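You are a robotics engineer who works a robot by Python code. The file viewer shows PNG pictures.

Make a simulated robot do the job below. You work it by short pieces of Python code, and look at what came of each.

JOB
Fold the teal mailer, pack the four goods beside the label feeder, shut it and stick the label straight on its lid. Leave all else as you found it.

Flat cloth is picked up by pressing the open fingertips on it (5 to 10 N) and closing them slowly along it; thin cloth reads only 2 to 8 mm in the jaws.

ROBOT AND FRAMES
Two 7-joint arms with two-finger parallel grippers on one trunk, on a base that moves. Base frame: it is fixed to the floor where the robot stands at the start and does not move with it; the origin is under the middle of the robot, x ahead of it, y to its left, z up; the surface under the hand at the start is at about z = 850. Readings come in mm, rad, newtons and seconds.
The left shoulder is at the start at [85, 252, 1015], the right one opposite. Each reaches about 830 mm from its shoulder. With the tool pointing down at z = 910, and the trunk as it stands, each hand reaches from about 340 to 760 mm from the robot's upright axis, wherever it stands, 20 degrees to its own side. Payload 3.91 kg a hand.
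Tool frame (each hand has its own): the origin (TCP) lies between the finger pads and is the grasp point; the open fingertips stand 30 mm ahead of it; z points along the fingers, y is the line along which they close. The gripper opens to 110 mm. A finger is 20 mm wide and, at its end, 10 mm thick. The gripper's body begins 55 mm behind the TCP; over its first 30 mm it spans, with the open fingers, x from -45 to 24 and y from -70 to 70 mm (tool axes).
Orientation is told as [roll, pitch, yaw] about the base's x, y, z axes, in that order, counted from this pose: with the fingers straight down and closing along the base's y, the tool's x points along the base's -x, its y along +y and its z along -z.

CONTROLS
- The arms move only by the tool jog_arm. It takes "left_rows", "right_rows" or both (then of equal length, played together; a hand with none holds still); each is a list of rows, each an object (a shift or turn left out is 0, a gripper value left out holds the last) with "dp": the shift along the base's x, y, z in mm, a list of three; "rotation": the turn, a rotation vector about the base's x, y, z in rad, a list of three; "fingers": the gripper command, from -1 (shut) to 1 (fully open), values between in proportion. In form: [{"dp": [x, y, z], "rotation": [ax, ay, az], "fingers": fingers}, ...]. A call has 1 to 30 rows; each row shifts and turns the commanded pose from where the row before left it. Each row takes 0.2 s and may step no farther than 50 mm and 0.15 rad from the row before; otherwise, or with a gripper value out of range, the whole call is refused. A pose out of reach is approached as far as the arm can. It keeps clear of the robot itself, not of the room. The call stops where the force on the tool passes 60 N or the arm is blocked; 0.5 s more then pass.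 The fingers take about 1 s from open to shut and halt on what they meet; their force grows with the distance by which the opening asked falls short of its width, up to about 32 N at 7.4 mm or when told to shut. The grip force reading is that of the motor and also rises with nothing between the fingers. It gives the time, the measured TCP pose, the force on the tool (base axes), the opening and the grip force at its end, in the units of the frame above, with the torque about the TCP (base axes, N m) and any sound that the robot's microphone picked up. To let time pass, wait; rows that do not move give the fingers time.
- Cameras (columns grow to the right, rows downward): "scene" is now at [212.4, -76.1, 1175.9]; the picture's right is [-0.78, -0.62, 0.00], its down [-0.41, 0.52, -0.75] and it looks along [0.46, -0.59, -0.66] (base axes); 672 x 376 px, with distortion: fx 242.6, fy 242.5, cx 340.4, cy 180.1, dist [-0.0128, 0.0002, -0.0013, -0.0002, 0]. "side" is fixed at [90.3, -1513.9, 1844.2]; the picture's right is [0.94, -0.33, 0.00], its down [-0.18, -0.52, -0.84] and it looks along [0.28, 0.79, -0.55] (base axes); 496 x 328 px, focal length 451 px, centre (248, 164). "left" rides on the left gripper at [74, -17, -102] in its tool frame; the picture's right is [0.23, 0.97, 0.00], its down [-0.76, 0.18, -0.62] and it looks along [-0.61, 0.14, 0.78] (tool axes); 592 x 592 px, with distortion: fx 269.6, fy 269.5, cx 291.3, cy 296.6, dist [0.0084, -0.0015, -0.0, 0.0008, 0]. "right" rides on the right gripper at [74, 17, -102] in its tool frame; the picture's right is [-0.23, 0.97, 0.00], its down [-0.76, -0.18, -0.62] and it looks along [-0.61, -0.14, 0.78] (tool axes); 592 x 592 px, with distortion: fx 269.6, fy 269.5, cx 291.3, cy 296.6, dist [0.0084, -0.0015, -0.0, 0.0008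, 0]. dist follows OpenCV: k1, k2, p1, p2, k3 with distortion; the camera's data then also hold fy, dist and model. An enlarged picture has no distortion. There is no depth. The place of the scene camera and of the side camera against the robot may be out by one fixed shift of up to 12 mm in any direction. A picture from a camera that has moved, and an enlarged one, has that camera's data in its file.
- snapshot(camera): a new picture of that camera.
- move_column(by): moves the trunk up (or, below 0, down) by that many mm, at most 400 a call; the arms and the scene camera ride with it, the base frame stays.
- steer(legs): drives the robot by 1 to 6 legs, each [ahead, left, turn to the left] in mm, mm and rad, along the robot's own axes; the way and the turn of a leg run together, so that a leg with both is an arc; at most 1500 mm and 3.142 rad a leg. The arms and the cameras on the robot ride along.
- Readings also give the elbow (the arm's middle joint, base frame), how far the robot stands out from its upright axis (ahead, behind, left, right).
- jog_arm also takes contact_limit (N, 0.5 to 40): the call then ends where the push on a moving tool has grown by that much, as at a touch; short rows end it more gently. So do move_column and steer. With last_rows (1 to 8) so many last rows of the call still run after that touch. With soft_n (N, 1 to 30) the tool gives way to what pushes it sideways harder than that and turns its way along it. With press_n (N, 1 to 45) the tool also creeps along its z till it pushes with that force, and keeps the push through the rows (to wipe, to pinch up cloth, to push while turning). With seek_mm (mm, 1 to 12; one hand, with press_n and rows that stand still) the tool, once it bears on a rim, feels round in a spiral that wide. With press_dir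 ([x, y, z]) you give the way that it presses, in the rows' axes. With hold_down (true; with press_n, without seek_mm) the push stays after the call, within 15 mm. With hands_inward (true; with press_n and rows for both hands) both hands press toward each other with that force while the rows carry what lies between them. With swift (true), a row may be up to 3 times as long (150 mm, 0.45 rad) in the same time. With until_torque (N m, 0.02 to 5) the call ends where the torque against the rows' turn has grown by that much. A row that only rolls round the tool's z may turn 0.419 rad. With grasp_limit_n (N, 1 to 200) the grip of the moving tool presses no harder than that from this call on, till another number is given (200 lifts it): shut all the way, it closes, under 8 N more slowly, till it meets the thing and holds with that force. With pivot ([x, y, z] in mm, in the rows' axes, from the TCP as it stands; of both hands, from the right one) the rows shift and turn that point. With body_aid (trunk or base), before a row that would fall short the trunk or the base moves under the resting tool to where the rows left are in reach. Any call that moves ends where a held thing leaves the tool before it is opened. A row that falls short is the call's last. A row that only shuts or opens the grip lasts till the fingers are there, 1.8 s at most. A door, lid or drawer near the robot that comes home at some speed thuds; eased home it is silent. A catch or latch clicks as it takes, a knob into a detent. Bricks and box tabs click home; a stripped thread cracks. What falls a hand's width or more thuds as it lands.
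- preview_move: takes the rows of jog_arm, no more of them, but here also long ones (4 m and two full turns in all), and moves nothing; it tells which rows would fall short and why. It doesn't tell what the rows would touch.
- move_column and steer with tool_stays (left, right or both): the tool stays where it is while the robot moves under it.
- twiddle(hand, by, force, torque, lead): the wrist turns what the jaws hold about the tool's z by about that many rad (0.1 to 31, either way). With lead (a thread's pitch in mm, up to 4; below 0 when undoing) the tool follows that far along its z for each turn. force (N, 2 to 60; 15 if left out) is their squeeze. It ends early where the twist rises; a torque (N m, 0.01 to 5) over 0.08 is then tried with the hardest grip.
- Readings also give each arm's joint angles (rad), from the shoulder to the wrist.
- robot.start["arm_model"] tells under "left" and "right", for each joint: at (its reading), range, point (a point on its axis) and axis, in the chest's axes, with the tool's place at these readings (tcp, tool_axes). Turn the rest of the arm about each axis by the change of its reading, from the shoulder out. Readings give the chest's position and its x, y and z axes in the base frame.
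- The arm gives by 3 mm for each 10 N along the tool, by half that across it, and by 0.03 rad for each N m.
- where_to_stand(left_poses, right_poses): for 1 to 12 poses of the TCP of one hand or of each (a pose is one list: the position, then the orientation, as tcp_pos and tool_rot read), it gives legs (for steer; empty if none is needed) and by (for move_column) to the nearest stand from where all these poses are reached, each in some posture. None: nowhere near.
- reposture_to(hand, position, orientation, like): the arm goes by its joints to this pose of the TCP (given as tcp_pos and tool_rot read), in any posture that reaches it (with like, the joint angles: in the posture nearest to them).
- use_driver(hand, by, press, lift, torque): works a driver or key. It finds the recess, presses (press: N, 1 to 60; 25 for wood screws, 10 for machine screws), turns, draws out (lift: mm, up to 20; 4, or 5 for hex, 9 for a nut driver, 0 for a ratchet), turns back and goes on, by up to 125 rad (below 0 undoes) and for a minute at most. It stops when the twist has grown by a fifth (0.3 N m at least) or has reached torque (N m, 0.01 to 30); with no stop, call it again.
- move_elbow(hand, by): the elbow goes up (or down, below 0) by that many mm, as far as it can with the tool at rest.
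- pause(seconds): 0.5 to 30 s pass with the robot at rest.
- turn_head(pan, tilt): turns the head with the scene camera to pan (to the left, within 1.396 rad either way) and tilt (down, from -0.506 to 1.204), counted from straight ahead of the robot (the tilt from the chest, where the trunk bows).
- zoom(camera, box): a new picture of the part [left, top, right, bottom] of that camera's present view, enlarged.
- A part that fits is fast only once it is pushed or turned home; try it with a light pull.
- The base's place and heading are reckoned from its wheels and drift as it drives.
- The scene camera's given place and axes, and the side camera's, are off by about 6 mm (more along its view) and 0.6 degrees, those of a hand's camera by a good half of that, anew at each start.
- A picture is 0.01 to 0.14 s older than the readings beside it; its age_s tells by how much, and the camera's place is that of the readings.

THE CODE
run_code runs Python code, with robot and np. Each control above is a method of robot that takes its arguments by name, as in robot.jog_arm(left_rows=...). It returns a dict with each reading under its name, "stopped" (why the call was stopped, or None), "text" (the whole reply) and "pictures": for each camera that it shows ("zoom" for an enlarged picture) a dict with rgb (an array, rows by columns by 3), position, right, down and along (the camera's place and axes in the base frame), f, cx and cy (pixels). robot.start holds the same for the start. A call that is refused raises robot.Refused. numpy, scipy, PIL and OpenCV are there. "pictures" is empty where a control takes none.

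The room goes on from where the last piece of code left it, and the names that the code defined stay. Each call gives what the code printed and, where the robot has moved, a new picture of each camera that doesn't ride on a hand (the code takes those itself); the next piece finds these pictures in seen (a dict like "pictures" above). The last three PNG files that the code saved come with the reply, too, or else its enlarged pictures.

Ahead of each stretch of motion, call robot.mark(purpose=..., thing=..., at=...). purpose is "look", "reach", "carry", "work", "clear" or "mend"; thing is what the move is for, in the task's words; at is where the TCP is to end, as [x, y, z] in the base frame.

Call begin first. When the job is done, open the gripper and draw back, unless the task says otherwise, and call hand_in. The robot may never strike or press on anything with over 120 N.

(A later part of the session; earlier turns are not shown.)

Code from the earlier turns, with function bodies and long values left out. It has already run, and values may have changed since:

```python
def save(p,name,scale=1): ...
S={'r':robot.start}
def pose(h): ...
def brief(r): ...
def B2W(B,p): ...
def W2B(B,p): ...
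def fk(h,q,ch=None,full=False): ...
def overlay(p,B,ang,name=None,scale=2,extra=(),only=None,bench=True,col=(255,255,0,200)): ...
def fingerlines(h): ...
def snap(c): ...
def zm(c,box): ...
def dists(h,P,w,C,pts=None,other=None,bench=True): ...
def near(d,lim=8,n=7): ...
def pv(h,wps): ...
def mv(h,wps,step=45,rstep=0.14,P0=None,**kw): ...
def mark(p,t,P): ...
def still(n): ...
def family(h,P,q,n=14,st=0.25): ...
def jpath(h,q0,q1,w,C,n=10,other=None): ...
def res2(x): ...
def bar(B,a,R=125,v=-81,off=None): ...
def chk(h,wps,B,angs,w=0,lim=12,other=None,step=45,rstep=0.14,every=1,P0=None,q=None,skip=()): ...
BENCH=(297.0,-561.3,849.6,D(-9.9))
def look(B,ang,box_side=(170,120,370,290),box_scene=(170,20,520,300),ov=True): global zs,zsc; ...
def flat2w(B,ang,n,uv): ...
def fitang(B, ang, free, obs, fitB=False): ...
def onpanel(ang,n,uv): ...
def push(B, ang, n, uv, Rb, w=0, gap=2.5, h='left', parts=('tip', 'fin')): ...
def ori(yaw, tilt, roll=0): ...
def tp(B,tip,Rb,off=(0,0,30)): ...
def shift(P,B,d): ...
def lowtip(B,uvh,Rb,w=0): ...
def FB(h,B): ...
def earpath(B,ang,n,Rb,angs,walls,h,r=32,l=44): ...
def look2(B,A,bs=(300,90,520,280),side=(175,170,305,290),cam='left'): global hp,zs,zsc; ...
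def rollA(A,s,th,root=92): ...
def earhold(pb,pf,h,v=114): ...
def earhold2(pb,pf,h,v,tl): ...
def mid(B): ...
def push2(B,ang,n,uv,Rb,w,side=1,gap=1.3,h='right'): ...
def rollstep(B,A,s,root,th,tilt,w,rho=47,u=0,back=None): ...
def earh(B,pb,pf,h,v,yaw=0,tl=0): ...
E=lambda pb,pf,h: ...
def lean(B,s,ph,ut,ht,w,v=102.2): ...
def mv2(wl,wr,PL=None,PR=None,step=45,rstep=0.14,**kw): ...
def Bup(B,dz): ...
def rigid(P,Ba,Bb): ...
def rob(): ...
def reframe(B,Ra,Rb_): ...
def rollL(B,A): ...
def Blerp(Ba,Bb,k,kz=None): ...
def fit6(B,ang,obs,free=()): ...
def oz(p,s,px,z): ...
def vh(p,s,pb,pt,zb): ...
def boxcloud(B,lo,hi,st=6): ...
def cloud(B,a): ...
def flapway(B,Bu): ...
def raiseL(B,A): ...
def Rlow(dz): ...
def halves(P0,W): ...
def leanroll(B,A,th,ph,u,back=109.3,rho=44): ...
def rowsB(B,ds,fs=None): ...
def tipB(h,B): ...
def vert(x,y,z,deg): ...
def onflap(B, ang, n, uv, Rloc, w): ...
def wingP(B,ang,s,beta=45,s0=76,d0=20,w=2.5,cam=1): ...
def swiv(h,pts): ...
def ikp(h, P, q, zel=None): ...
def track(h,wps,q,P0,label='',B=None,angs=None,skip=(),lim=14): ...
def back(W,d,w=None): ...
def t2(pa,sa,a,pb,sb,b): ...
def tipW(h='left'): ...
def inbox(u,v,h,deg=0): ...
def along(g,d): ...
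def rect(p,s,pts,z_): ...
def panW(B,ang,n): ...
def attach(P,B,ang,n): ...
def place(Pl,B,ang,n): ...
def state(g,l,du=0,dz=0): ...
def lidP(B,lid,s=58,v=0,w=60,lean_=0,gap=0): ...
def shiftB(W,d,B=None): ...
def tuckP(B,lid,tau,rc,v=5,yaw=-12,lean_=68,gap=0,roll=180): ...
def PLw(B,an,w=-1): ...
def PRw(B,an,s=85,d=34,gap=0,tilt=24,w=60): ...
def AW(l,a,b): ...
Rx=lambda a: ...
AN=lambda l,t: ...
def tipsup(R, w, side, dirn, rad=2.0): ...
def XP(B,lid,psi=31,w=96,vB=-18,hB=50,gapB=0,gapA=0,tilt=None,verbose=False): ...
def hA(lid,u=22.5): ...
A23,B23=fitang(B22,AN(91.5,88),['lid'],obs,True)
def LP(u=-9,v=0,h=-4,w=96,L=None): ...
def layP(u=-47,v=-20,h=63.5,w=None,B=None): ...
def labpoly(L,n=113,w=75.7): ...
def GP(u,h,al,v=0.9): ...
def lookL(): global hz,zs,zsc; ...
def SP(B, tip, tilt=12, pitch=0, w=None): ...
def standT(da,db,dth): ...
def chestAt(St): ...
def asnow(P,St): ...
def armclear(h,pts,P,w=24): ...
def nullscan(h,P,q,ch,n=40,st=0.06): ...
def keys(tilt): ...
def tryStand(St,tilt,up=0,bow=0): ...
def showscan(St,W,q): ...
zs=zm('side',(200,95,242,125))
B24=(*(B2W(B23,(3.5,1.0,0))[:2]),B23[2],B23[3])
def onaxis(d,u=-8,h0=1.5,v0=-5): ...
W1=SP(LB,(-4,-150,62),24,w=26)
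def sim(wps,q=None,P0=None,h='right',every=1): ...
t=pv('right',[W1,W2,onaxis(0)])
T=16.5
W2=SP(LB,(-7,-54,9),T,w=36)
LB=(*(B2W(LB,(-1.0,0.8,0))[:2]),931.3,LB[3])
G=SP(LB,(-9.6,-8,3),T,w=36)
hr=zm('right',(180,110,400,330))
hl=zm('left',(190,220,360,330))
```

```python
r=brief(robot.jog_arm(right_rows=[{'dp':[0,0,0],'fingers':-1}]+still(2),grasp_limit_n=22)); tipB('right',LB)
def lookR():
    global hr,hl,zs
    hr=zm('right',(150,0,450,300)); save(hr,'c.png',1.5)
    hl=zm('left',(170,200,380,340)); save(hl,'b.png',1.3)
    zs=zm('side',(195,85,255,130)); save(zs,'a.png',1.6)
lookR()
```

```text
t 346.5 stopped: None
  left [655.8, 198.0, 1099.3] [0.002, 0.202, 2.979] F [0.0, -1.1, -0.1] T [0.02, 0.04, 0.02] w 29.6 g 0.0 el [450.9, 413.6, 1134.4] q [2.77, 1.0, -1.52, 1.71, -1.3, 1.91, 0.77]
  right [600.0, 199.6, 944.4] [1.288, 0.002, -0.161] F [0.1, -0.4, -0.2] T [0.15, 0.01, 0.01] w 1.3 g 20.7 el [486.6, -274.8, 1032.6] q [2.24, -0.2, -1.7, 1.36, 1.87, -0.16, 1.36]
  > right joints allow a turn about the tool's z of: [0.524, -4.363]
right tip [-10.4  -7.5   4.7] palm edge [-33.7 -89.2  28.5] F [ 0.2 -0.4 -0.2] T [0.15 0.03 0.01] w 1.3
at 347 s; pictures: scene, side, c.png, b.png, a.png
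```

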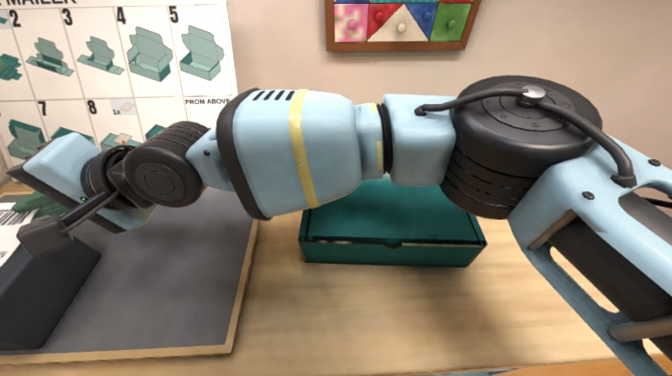

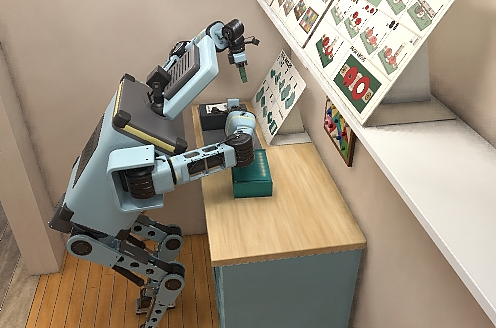

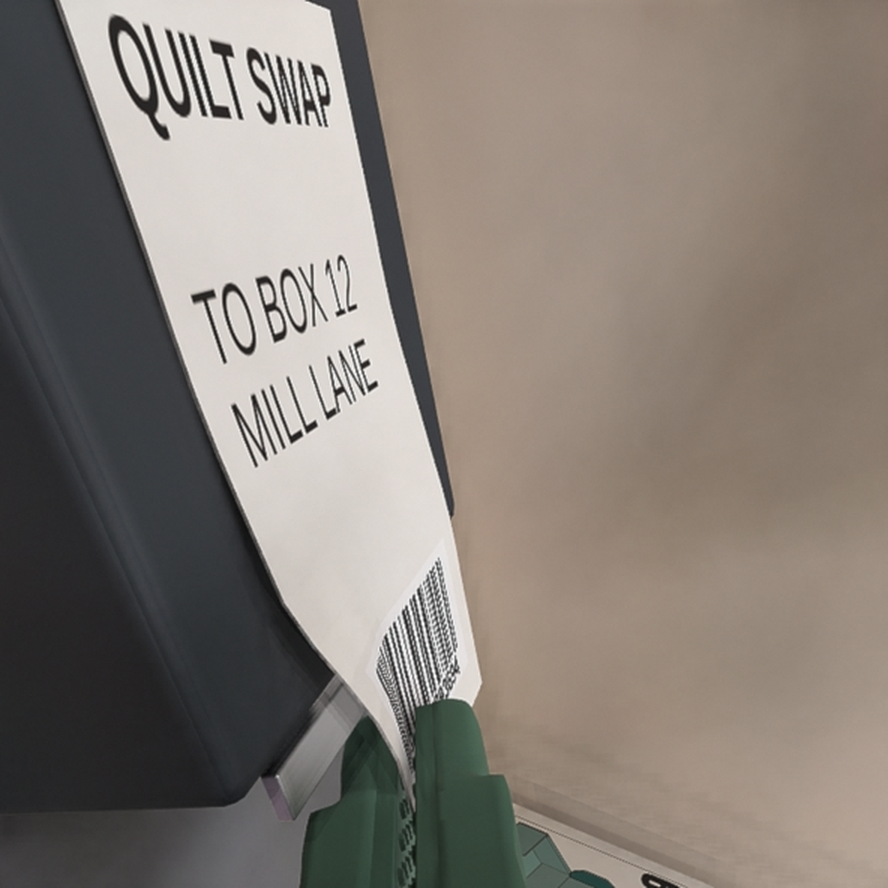

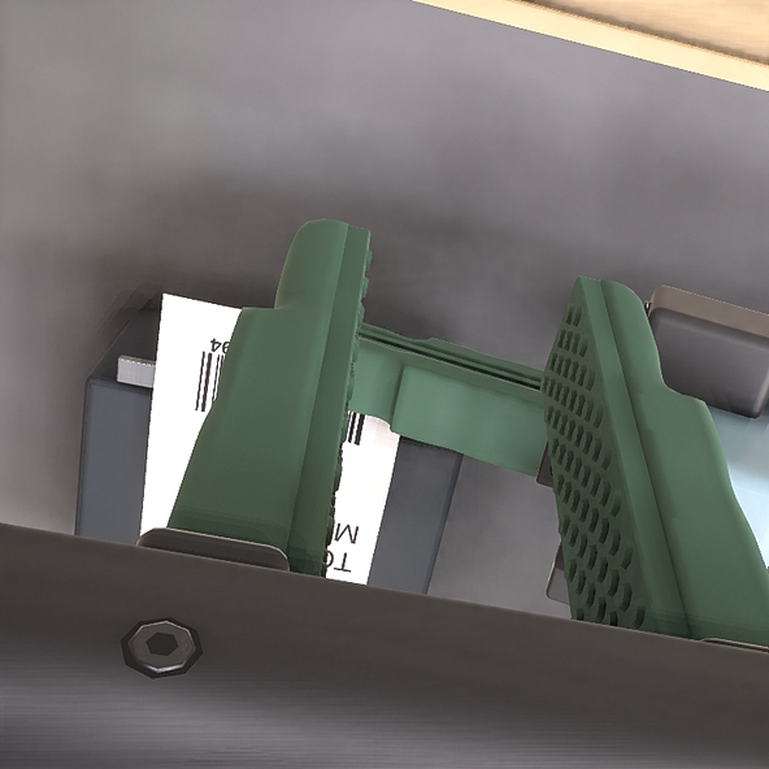

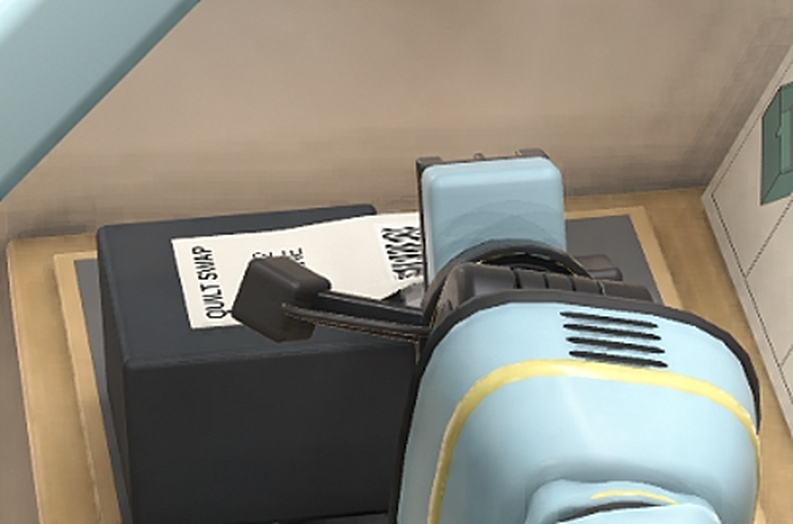

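```python
peel=[SP(LB,(u,-7.5,h),t,p) for u,h,t,p in((-11.6,12,14,10),(-13.6,21,11.5,18),(-15.8,31,9.5,24),(-18,41,8,26),(-20.4,51,7,27),(-22.6,62,6,27))]
q=sim(peel,every=2); print(pv('right',peel)); print(near(dists('right',peel[-1][:2],1,{},None,('left',pose('left'),30),bench=False),60,4))
mark('work','label',peel[-1])
r=mv('right',peel[:3],contact_limit=7); tipB('right',LB); print(W2B(BENCH,np.array(S['r']['right_elbow'])).round(0))
lookR()
```

```text
0 [167. 830.  90.] 0 [2.31, -0.21, -1.78, 1.38, 1.82, -0.06, 1.41] el [130. 317. 204.] 33 fore/stripL
2 [165. 831.  98.] 0 [2.54, -0.28, -2.01, 1.42, 1.94, 0.23, 1.41] el [110. 335. 265.] 52 fore/sideL
4 [162. 830. 113.] 0 [2.63, -0.31, -2.09, 1.45, 2.05, 0.38, 1.24] el [ 98. 344. 287.] 60 fore/sideL
6 [157. 830. 133.] 0 [2.65, -0.3, -2.08, 1.46, 2.04, 0.42, 1.21] el [ 96. 341. 295.] 69 fore/sideL
every row is in reach

t 348.7 stopped: None
  left [655.9, 198.0, 1099.2] [0.002, 0.202, 2.979] F [0.9, 0.3, 0.9] T [-0.03, 0.02, 0.02] w 29.6 g 0.1 el [455.0, 414.7, 1129.8] q [2.78, 1.0, -1.52, 1.7, -1.3, 1.92, 0.77]
  right [591.7, 199.0, 966.9] [1.402, -0.419, -0.163] F [-0.8, 0.1, 0.2] T [0.02, 0.04, -0.01] w 0.5 g 18.4 el [485.0, -283.1, 976.8] q [2.08, -0.18, -1.52, 1.46, 0.98, -0.24, 1.63]
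  > right joints allow a turn about the tool's z of: [1.745, -3.142]
right tip [-16.3  -8.7  31. ] palm edge [-43.7 -92.5  34.5] F [-0.8 -0.   0.2] T [ 0.01  0.04 -0.01] w 0.5
[137. 306. 127.]
at 349 s; pictures: scene, side, c.png, b.png, a.png
```

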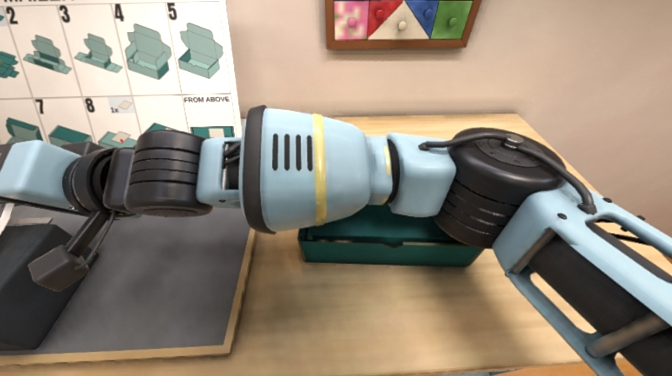

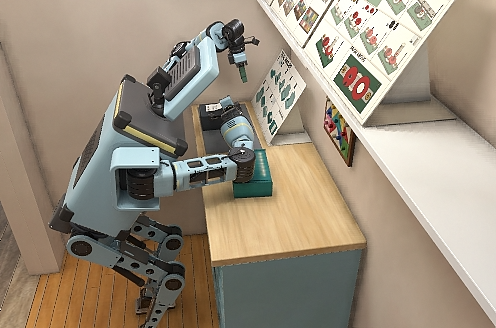

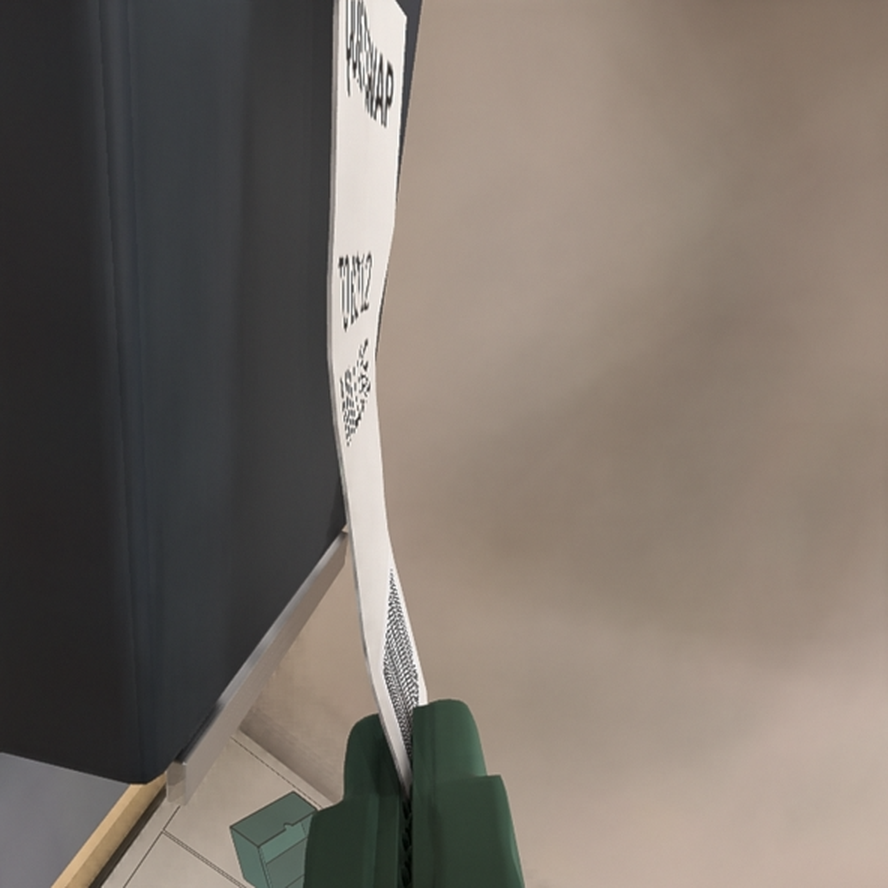

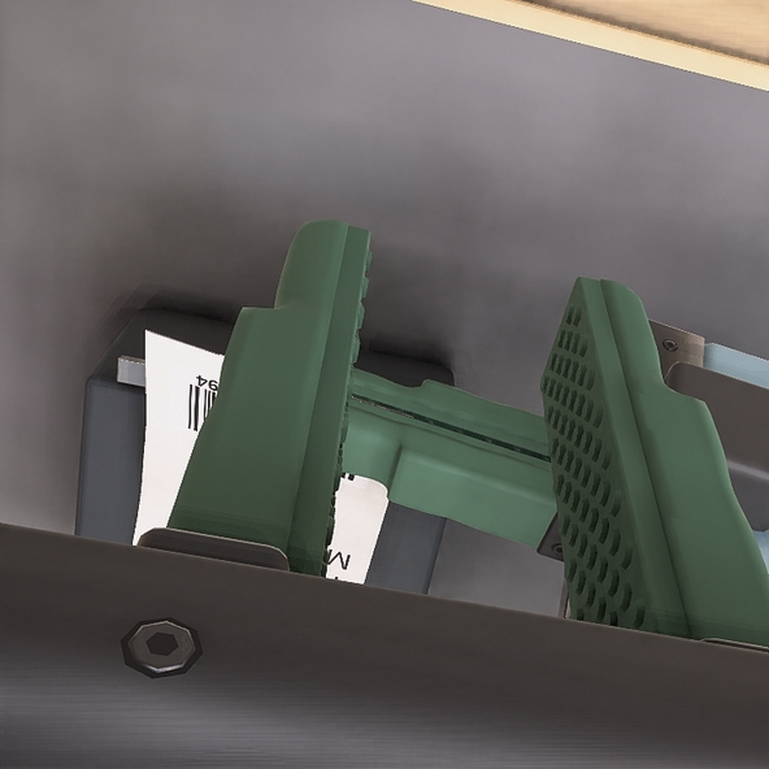

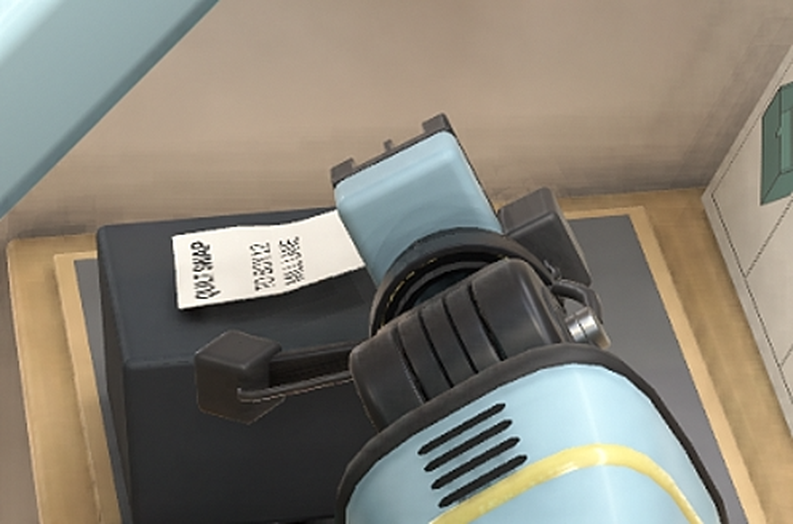

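```python
q0=np.array(S['r']['right_joint angles']); P=pose('right'); p,Tm,pts,ax=fk('right',q0,None,True); print(armclear('right',pts,P))
ns=nullscan('right',P,q0,None)
for x in ns[::5]+ns[-1:]: print(round(x[0]),round(x[1]),x[2].round(2).tolist())
zb=zm('scene',(285,170,505,290)); overlay(zb,B24,A23,'a.png',2,bench=False,only=('front','lid'))
zs=zm('side',(215,135,295,205)); save(zs,'b.png',2)
```

```text
(np.float64(2.8242922436899107), 'fore/lid')
-12 -67 [1.5, -0.37, -0.94, 1.47, 0.94, -0.8, 0.91]
16 -52 [1.64, -0.29, -1.08, 1.47, 1.01, -0.66, 1.05]
50 -55 [1.79, -0.23, -1.23, 1.47, 1.05, -0.52, 1.21]
88 -34 [1.93, -0.19, -1.37, 1.47, 1.05, -0.38, 1.38]
122 -1 [2.05, -0.17, -1.49, 1.47, 0.99, -0.27, 1.59]
150 12 [2.14, -0.17, -1.58, 1.47, 0.82, -0.19, 1.87]
165 18 [2.19, -0.17, -1.63, 1.47, 0.65, -0.15, 2.1]
176 22 [2.23, -0.17, -1.67, 1.47, 0.47, -0.13, 2.33]
184 25 [2.26, -0.18, -1.7, 1.47, 0.27, -0.12, 2.55]
192 27 [2.28, -0.18, -1.72, 1.47, 0.08, -0.12, 2.78]
197 29 [2.3, -0.18, -1.74, 1.47, -0.08, -0.12, 2.96]
at 349 s; pictures: a.png, b.png
```

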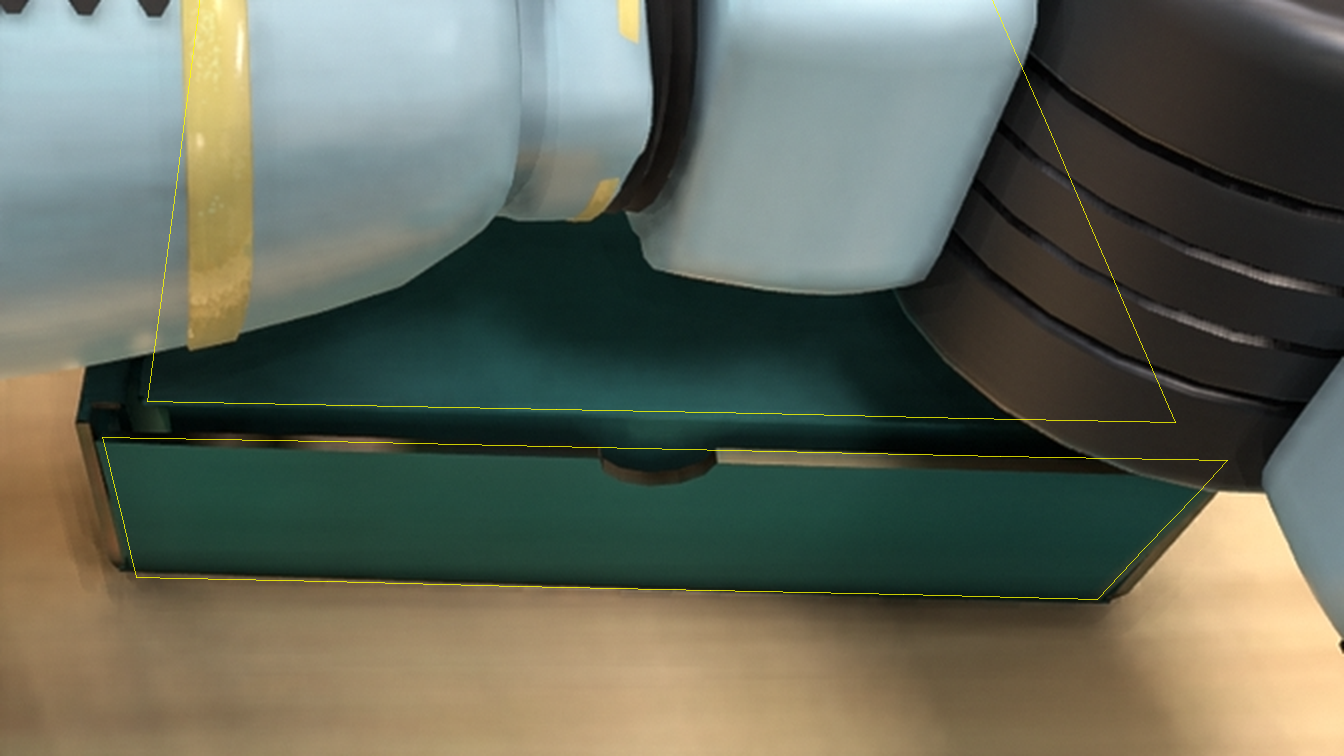

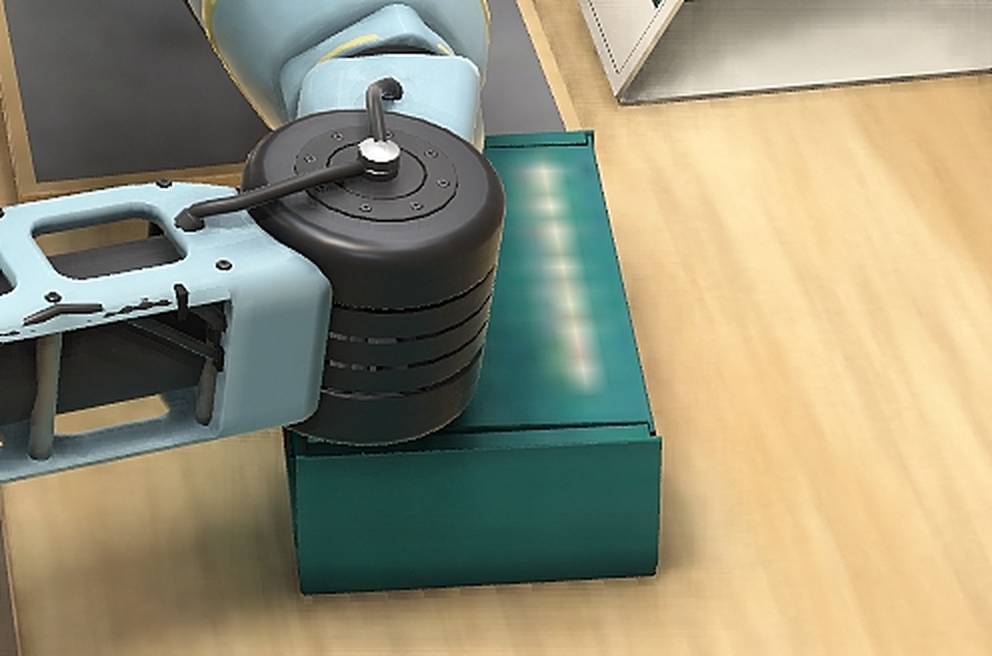

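```python
r=brief(robot.move_elbow(hand='right',by=40)); print(W2B(BENCH,np.array(S['r']['right_elbow'])).round(0))
if S['r']['right_elbow'][2]-849.6>150:
    peel2=[SP(LB,(u,-8,h),t,24) for u,h,t in((-18,41,10),(-20,51,10.5),(-21.5,62,11))]
    r=mv('right',peel2,contact_limit=7); tipB('right',LB); print(W2B(BENCH,np.array(S['r']['right_elbow'])).round(0))
lookR()
```

```text
t 349.7 stopped: None
  left [655.7, 198.1, 1099.4] [0.002, 0.202, 2.979] F [0.5, -0.1, 0.6] T [0.03, -0.01, 0.03] w 29.6 g 0.2 el [450.2, 412.5, 1131.5] q [2.78, 1.0, -1.52, 1.7, -1.3, 1.92, 0.77]
  right [591.6, 199.1, 967.0] [1.404, -0.414, -0.161] F [-0.2, 0.6, -0.4] T [-0.01, 0.0, 0.01] w 0.5 g 18.2 el [486.8, -281.8, 1021.6] q [2.2, -0.18, -1.64, 1.46, 0.65, -0.14, 2.11]
[139. 308. 172.]
t 351.4 stopped: None
  left [655.7, 198.1, 1099.3] [0.002, 0.202, 2.979] F [-0.4, 0.7, 0.0] T [-0.01, -0.04, -0.02] w 29.6 g 0.0 el [450.2, 412.5, 1131.5] q [2.78, 1.0, -1.52, 1.7, -1.3, 1.92, 0.77]
  right [587.6, 202.2, 998.2] [1.373, -0.421, -0.158] F [-0.6, 0.4, 0.3] T [0.0, -0.01, 0.02] w 0.5 g 18.1 el [480.6, -279.4, 1054.9] q [2.31, -0.18, -1.65, 1.47, 0.74, -0.17, 2.13]
  > right joints allow a turn about the tool's z of: [1.745, -0.698]
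right tip [-20.7  -6.4  61.5] palm edge [-48.6 -89.8  67.2] F [-0.7  0.3  0.3] T [ 0.   -0.01  0.02] w 0.5
[132. 309. 205.]
at 351 s; pictures: scene, side, c.png, b.png, a.png
```

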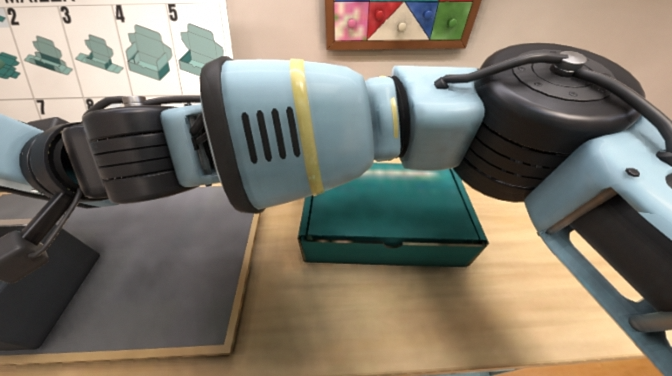

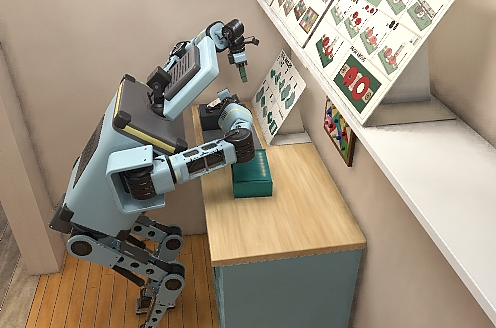

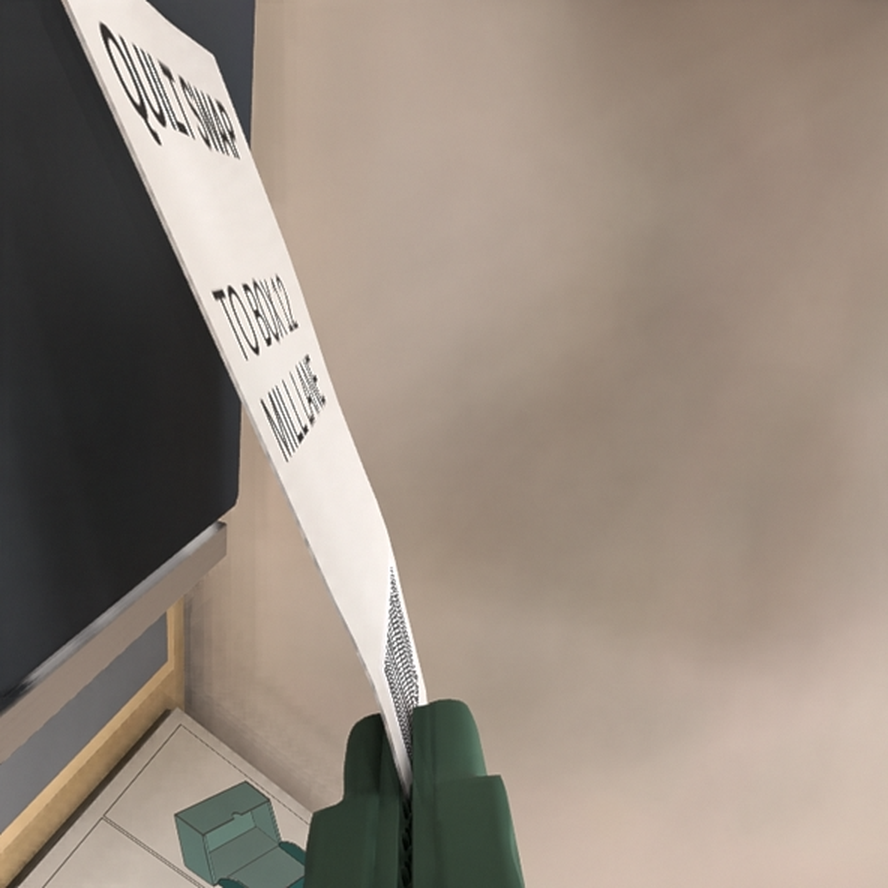

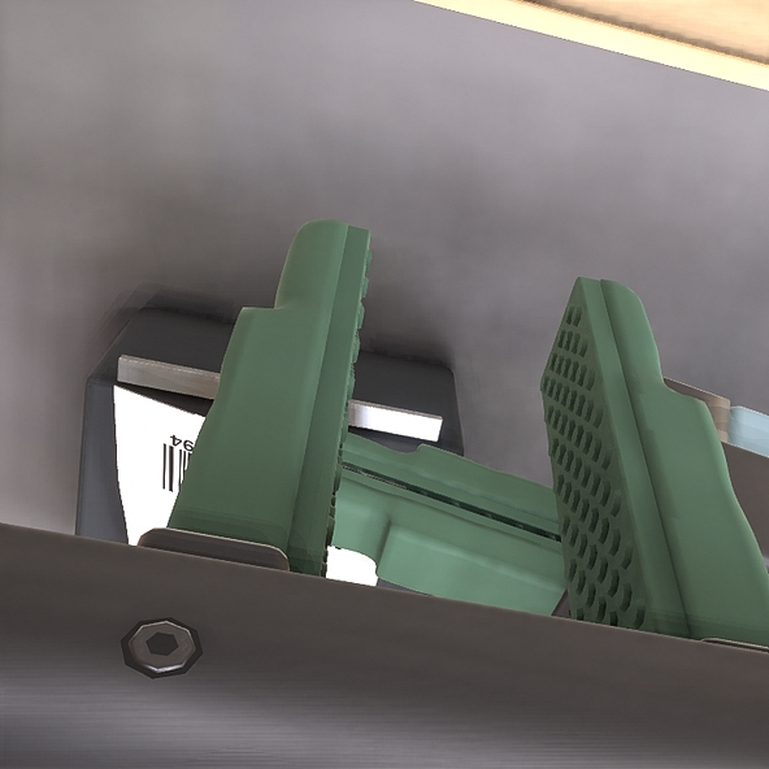

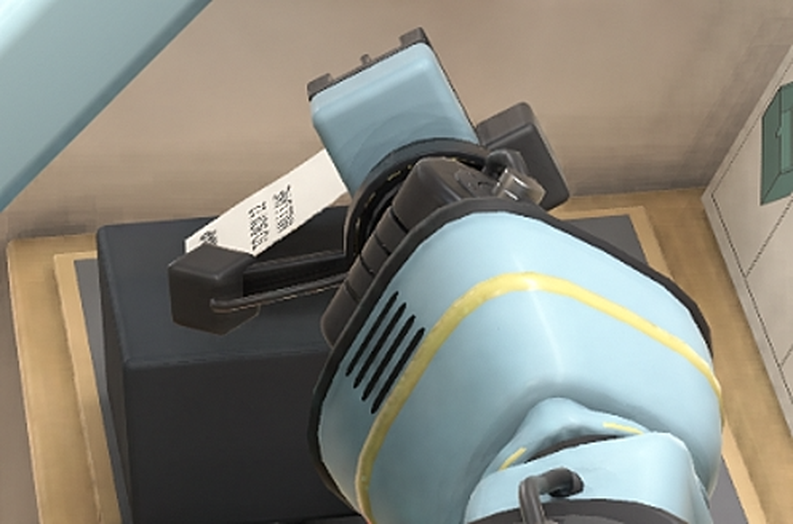

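```python
up=[SP(LB,(-22,-8,74),11,22),SP(LB,(-21,-11,88),11,17),SP(LB,(-18,-18,100),11,11)]
mark('carry','label',SP(B24,(46,-28,86),2,10))
r=mv('right',up,contact_limit=7); tipB('right',LB); print(W2B(BENCH,np.array(S['r']['right_elbow'])).round(0))
lookR(); hr=snap('right'); save(hr,'c.png',1.5)
```

```text
t 354.2 stopped: None
  left [655.9, 198.1, 1099.2] [0.002, 0.202, 2.979] F [-0.3, 0.2, -0.2] T [0.0, 0.02, -0.01] w 29.6 g 0.0 el [450.2, 412.5, 1131.5] q [2.78, 1.0, -1.52, 1.7, -1.3, 1.92, 0.77]
  right [587.9, 190.6, 1036.6] [1.383, -0.199, -0.163] F [0.4, -0.3, -0.1] T [-0.01, 0.0, -0.02] w 0.5 g 17.9 el [467.3, -288.4, 1112.7] q [2.5, -0.16, -1.72, 1.47, 1.02, -0.04, 2.26]
  > right joints allow a turn about the tool's z of: [1.571, -2.967]
right tip [-19.7 -17.7  99.8] palm edge [ -45.9 -101.2  110.7] F [ 0.4 -0.2 -0.1] T [-0.01 -0.   -0.02] w 0.5
[121. 298. 263.]
at 354 s; pictures: scene, side, b.png, a.png, c.png
```

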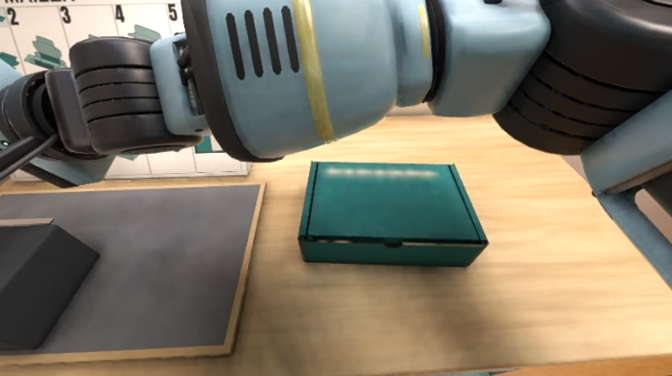

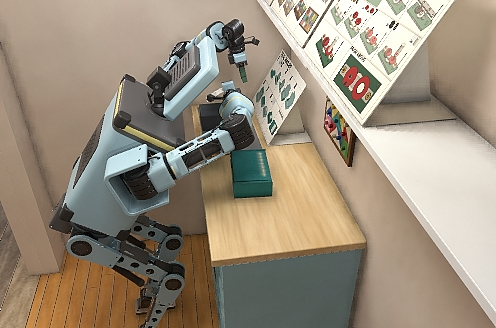

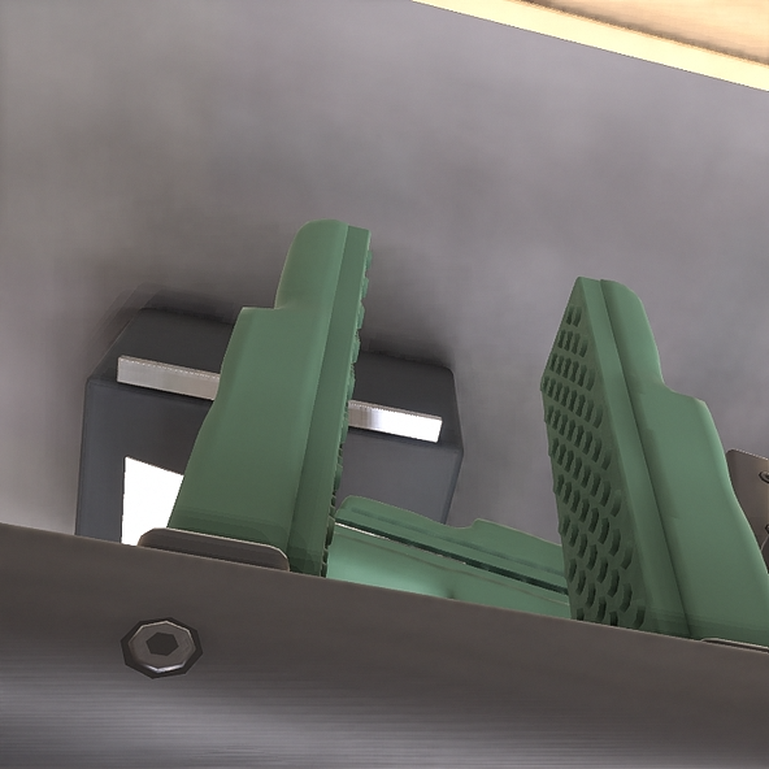

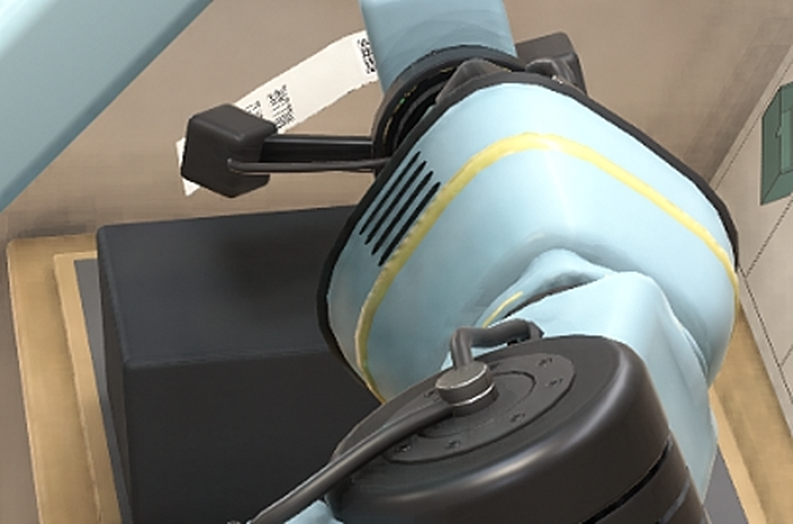

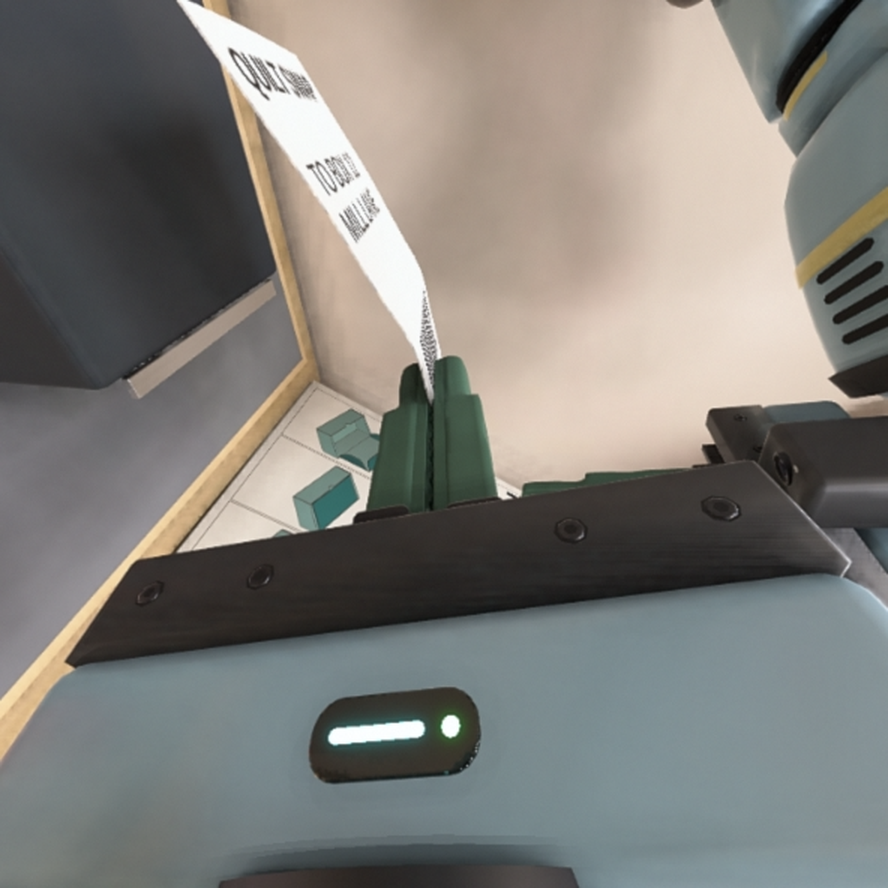

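```python
C1=SP(LB,(-8,-120,100),12,6); C2=SP(B24,(36,170,175),11,1); C3=SP(B24,(46,-28,140),5,-6)
q=sim([(*C1,35),(*C2,35),(*C3,35),SP(B24,(46,-28,86),1,-8)],every=2); print(pv('right',[C1,C2,C3,SP(B24,(46,-28,86),1,-8)]))
```

```text
0 [162. 786. 182.] 0 [2.5, -0.06, -1.73, 1.57, 1.03, -0.03, 2.28] el [130. 266. 266.] 102 fore/lid
2 [171. 718. 182.] 0 [2.58, 0.13, -1.82, 1.74, 1.08, 0.05, 2.32] el [125. 204. 290.] 98 wrist/stripL
4 [194. 653. 180.] 0 [2.65, 0.29, -1.93, 1.84, 1.08, 0.16, 2.36] el [111. 150. 305.] 95 wrist/lid
6 [218. 589. 179.] 0 [2.75, 0.42, -2.08, 1.89, 1.03, 0.3, 2.44] el [ 88. 106. 322.] 93 wrist/lid
8 [229. 523. 173.] 0 [2.81, 0.56, -2.22, 1.95, 0.96, 0.44, 2.5] el [ 64.  62. 325.] 82 wrist/lid
10 [227. 457. 161.] 0 [2.85, 0.7, -2.36, 1.99, 0.86, 0.57, 2.55] el [ 37.  19. 317.] 69 wrist/sideR
12 [226. 391. 149.] 0 [2.91, 0.83, -2.5, 1.99, 0.75, 0.73, 2.61] el [  8. -16. 306.] 88 wrist/sideR
14 [225. 358. 117.] 0 [2.81, 0.92, -2.52, 1.97, 0.69, 0.8, 2.58] el [  3. -37. 273.] 66 wrist/bench
every row is in reach
at 354 s; pictures: scene, side
```

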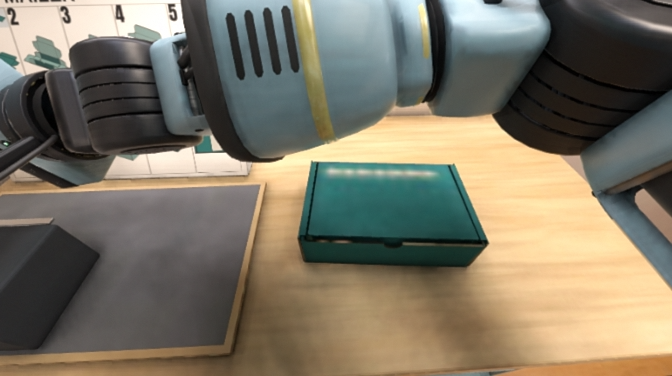

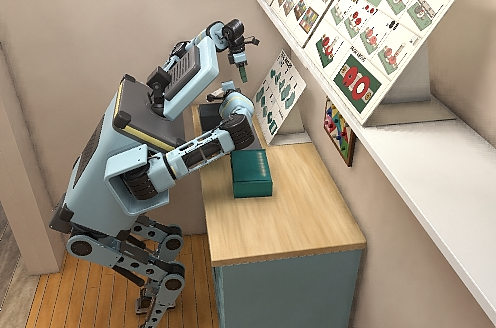

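```python
r=mv('right',[(*C1,35),(*C2,35)]); el=W2B(BENCH,np.array(S['r']['right_elbow'])); print(el.round(0))
if el[2]>170 and r['stopped'] is None:
    print(pv('right',[C3,SP(B24,(46,-28,86),1,-8)]))
    r=mv('right',[(*C3,35)],P0=C2[:2]); print(W2B(BENCH,np.array(S['r']['right_elbow'])).round(0))
tipB('right',B24)
hr=snap('right'); save(hr,'c.png',1.5)
zb=zm('scene',(270,90,560,290)); overlay(zb,B24,A23,'a.png',2,bench=False,only=('front','lid'))
```

```text
t 356.3 stopped: None
  left [655.8, 198.1, 1099.3] [0.002, 0.202, 2.979] F [0.3, -0.3, 0.0] T [0.03, 0.0, -0.01] w 29.6 g 0.1 el [453.7, 412.3, 1131.1] q [2.78, 1.0, -1.52, 1.7, -1.3, 1.92, 0.77]
  right [609.8, -80.9, 1032.8] [1.374, -0.01, -0.25] F [0.0, 0.0, 0.0] T [-0.03, 0.0, 0.04] w 0.5 g 17.8 el [386.8, -487.3, 1177.4] q [2.8, 0.48, -2.15, 1.91, 0.98, 0.36, 2.51]
  > right joints allow a turn about the tool's z of: [0.698, -6.283]
[ 76.  88. 328.]
every row is in reach
t 358.0 stopped: None
  left [655.8, 198.0, 1099.4] [0.002, 0.202, 2.977] F [0.4, 0.1, -1.1] T [-0.01, 0.01, -0.01] w 29.6 g 0.1 el [451.5, 413.5, 1130.5] q [2.78, 1.0, -1.52, 1.7, -1.3, 1.92, 0.77]
  right [574.3, -277.3, 996.2] [1.479, 0.109, -0.251] F [-0.7, 0.8, 1.5] T [0.03, -0.01, 0.03] w 0.5 g 18.8 el [273.9, -615.0, 1100.1] q [2.74, 1.03, -2.27, 1.97, 0.39, 0.71, 2.9]
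  > right joints allow a turn about the tool's z of: [0.349, -6.283]
[-14. -57. 250.]
right tip [ 47.4 -28.8 140.3] palm edge [  24.4 -113.3  150.6] F [-0.9  0.6  1.5] T [ 0.03 -0.    0.03] w 0.5
at 358 s; pictures: scene, side, c.png, a.png
```

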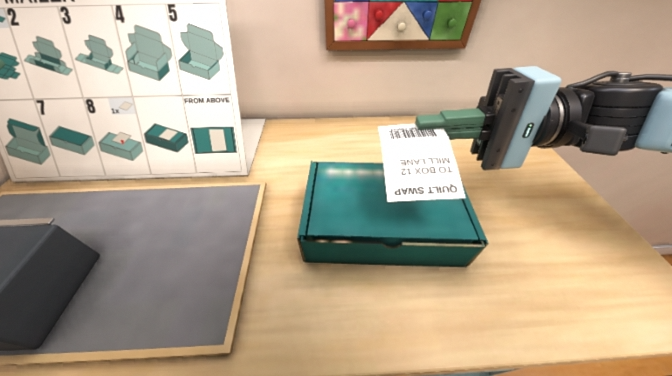

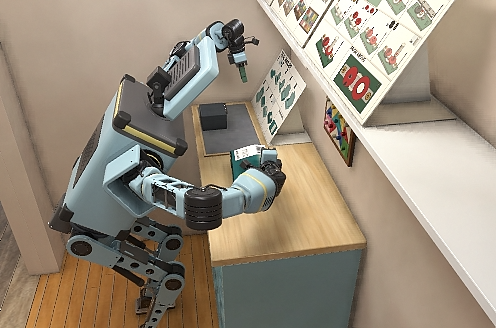

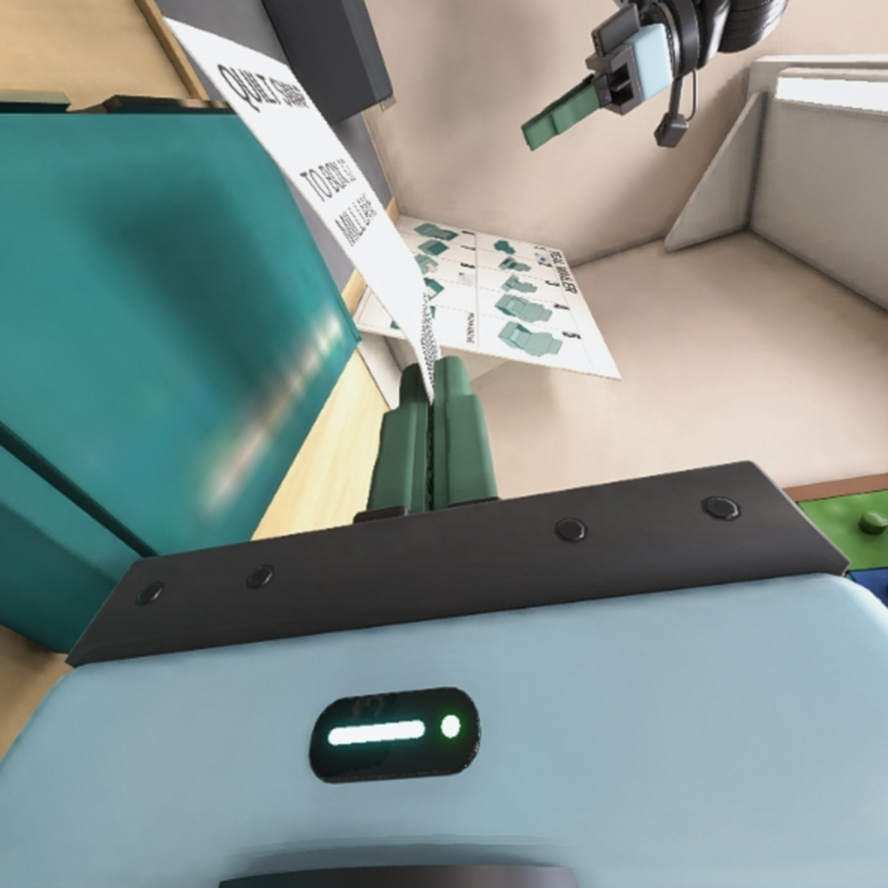

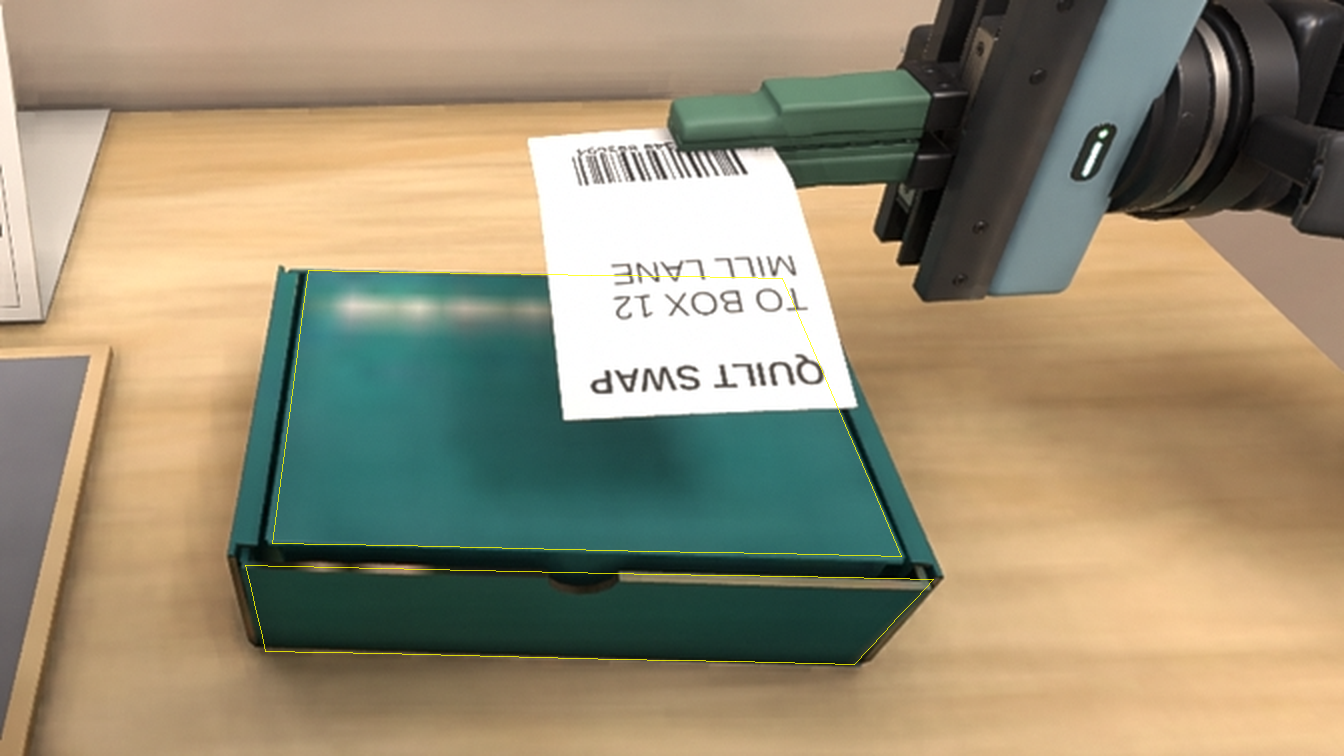

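```python
zb=zm('scene',(285,105,505,275)); save(zb,'a.png',2)
hr=zm('right',(90,0,350,270)); save(hr,'c.png',2)
zs=zm('side',(220,135,280,185)); save(zs,'b.png',2)
```

```text
at 358 s; pictures: a.png, c.png, b.png
```

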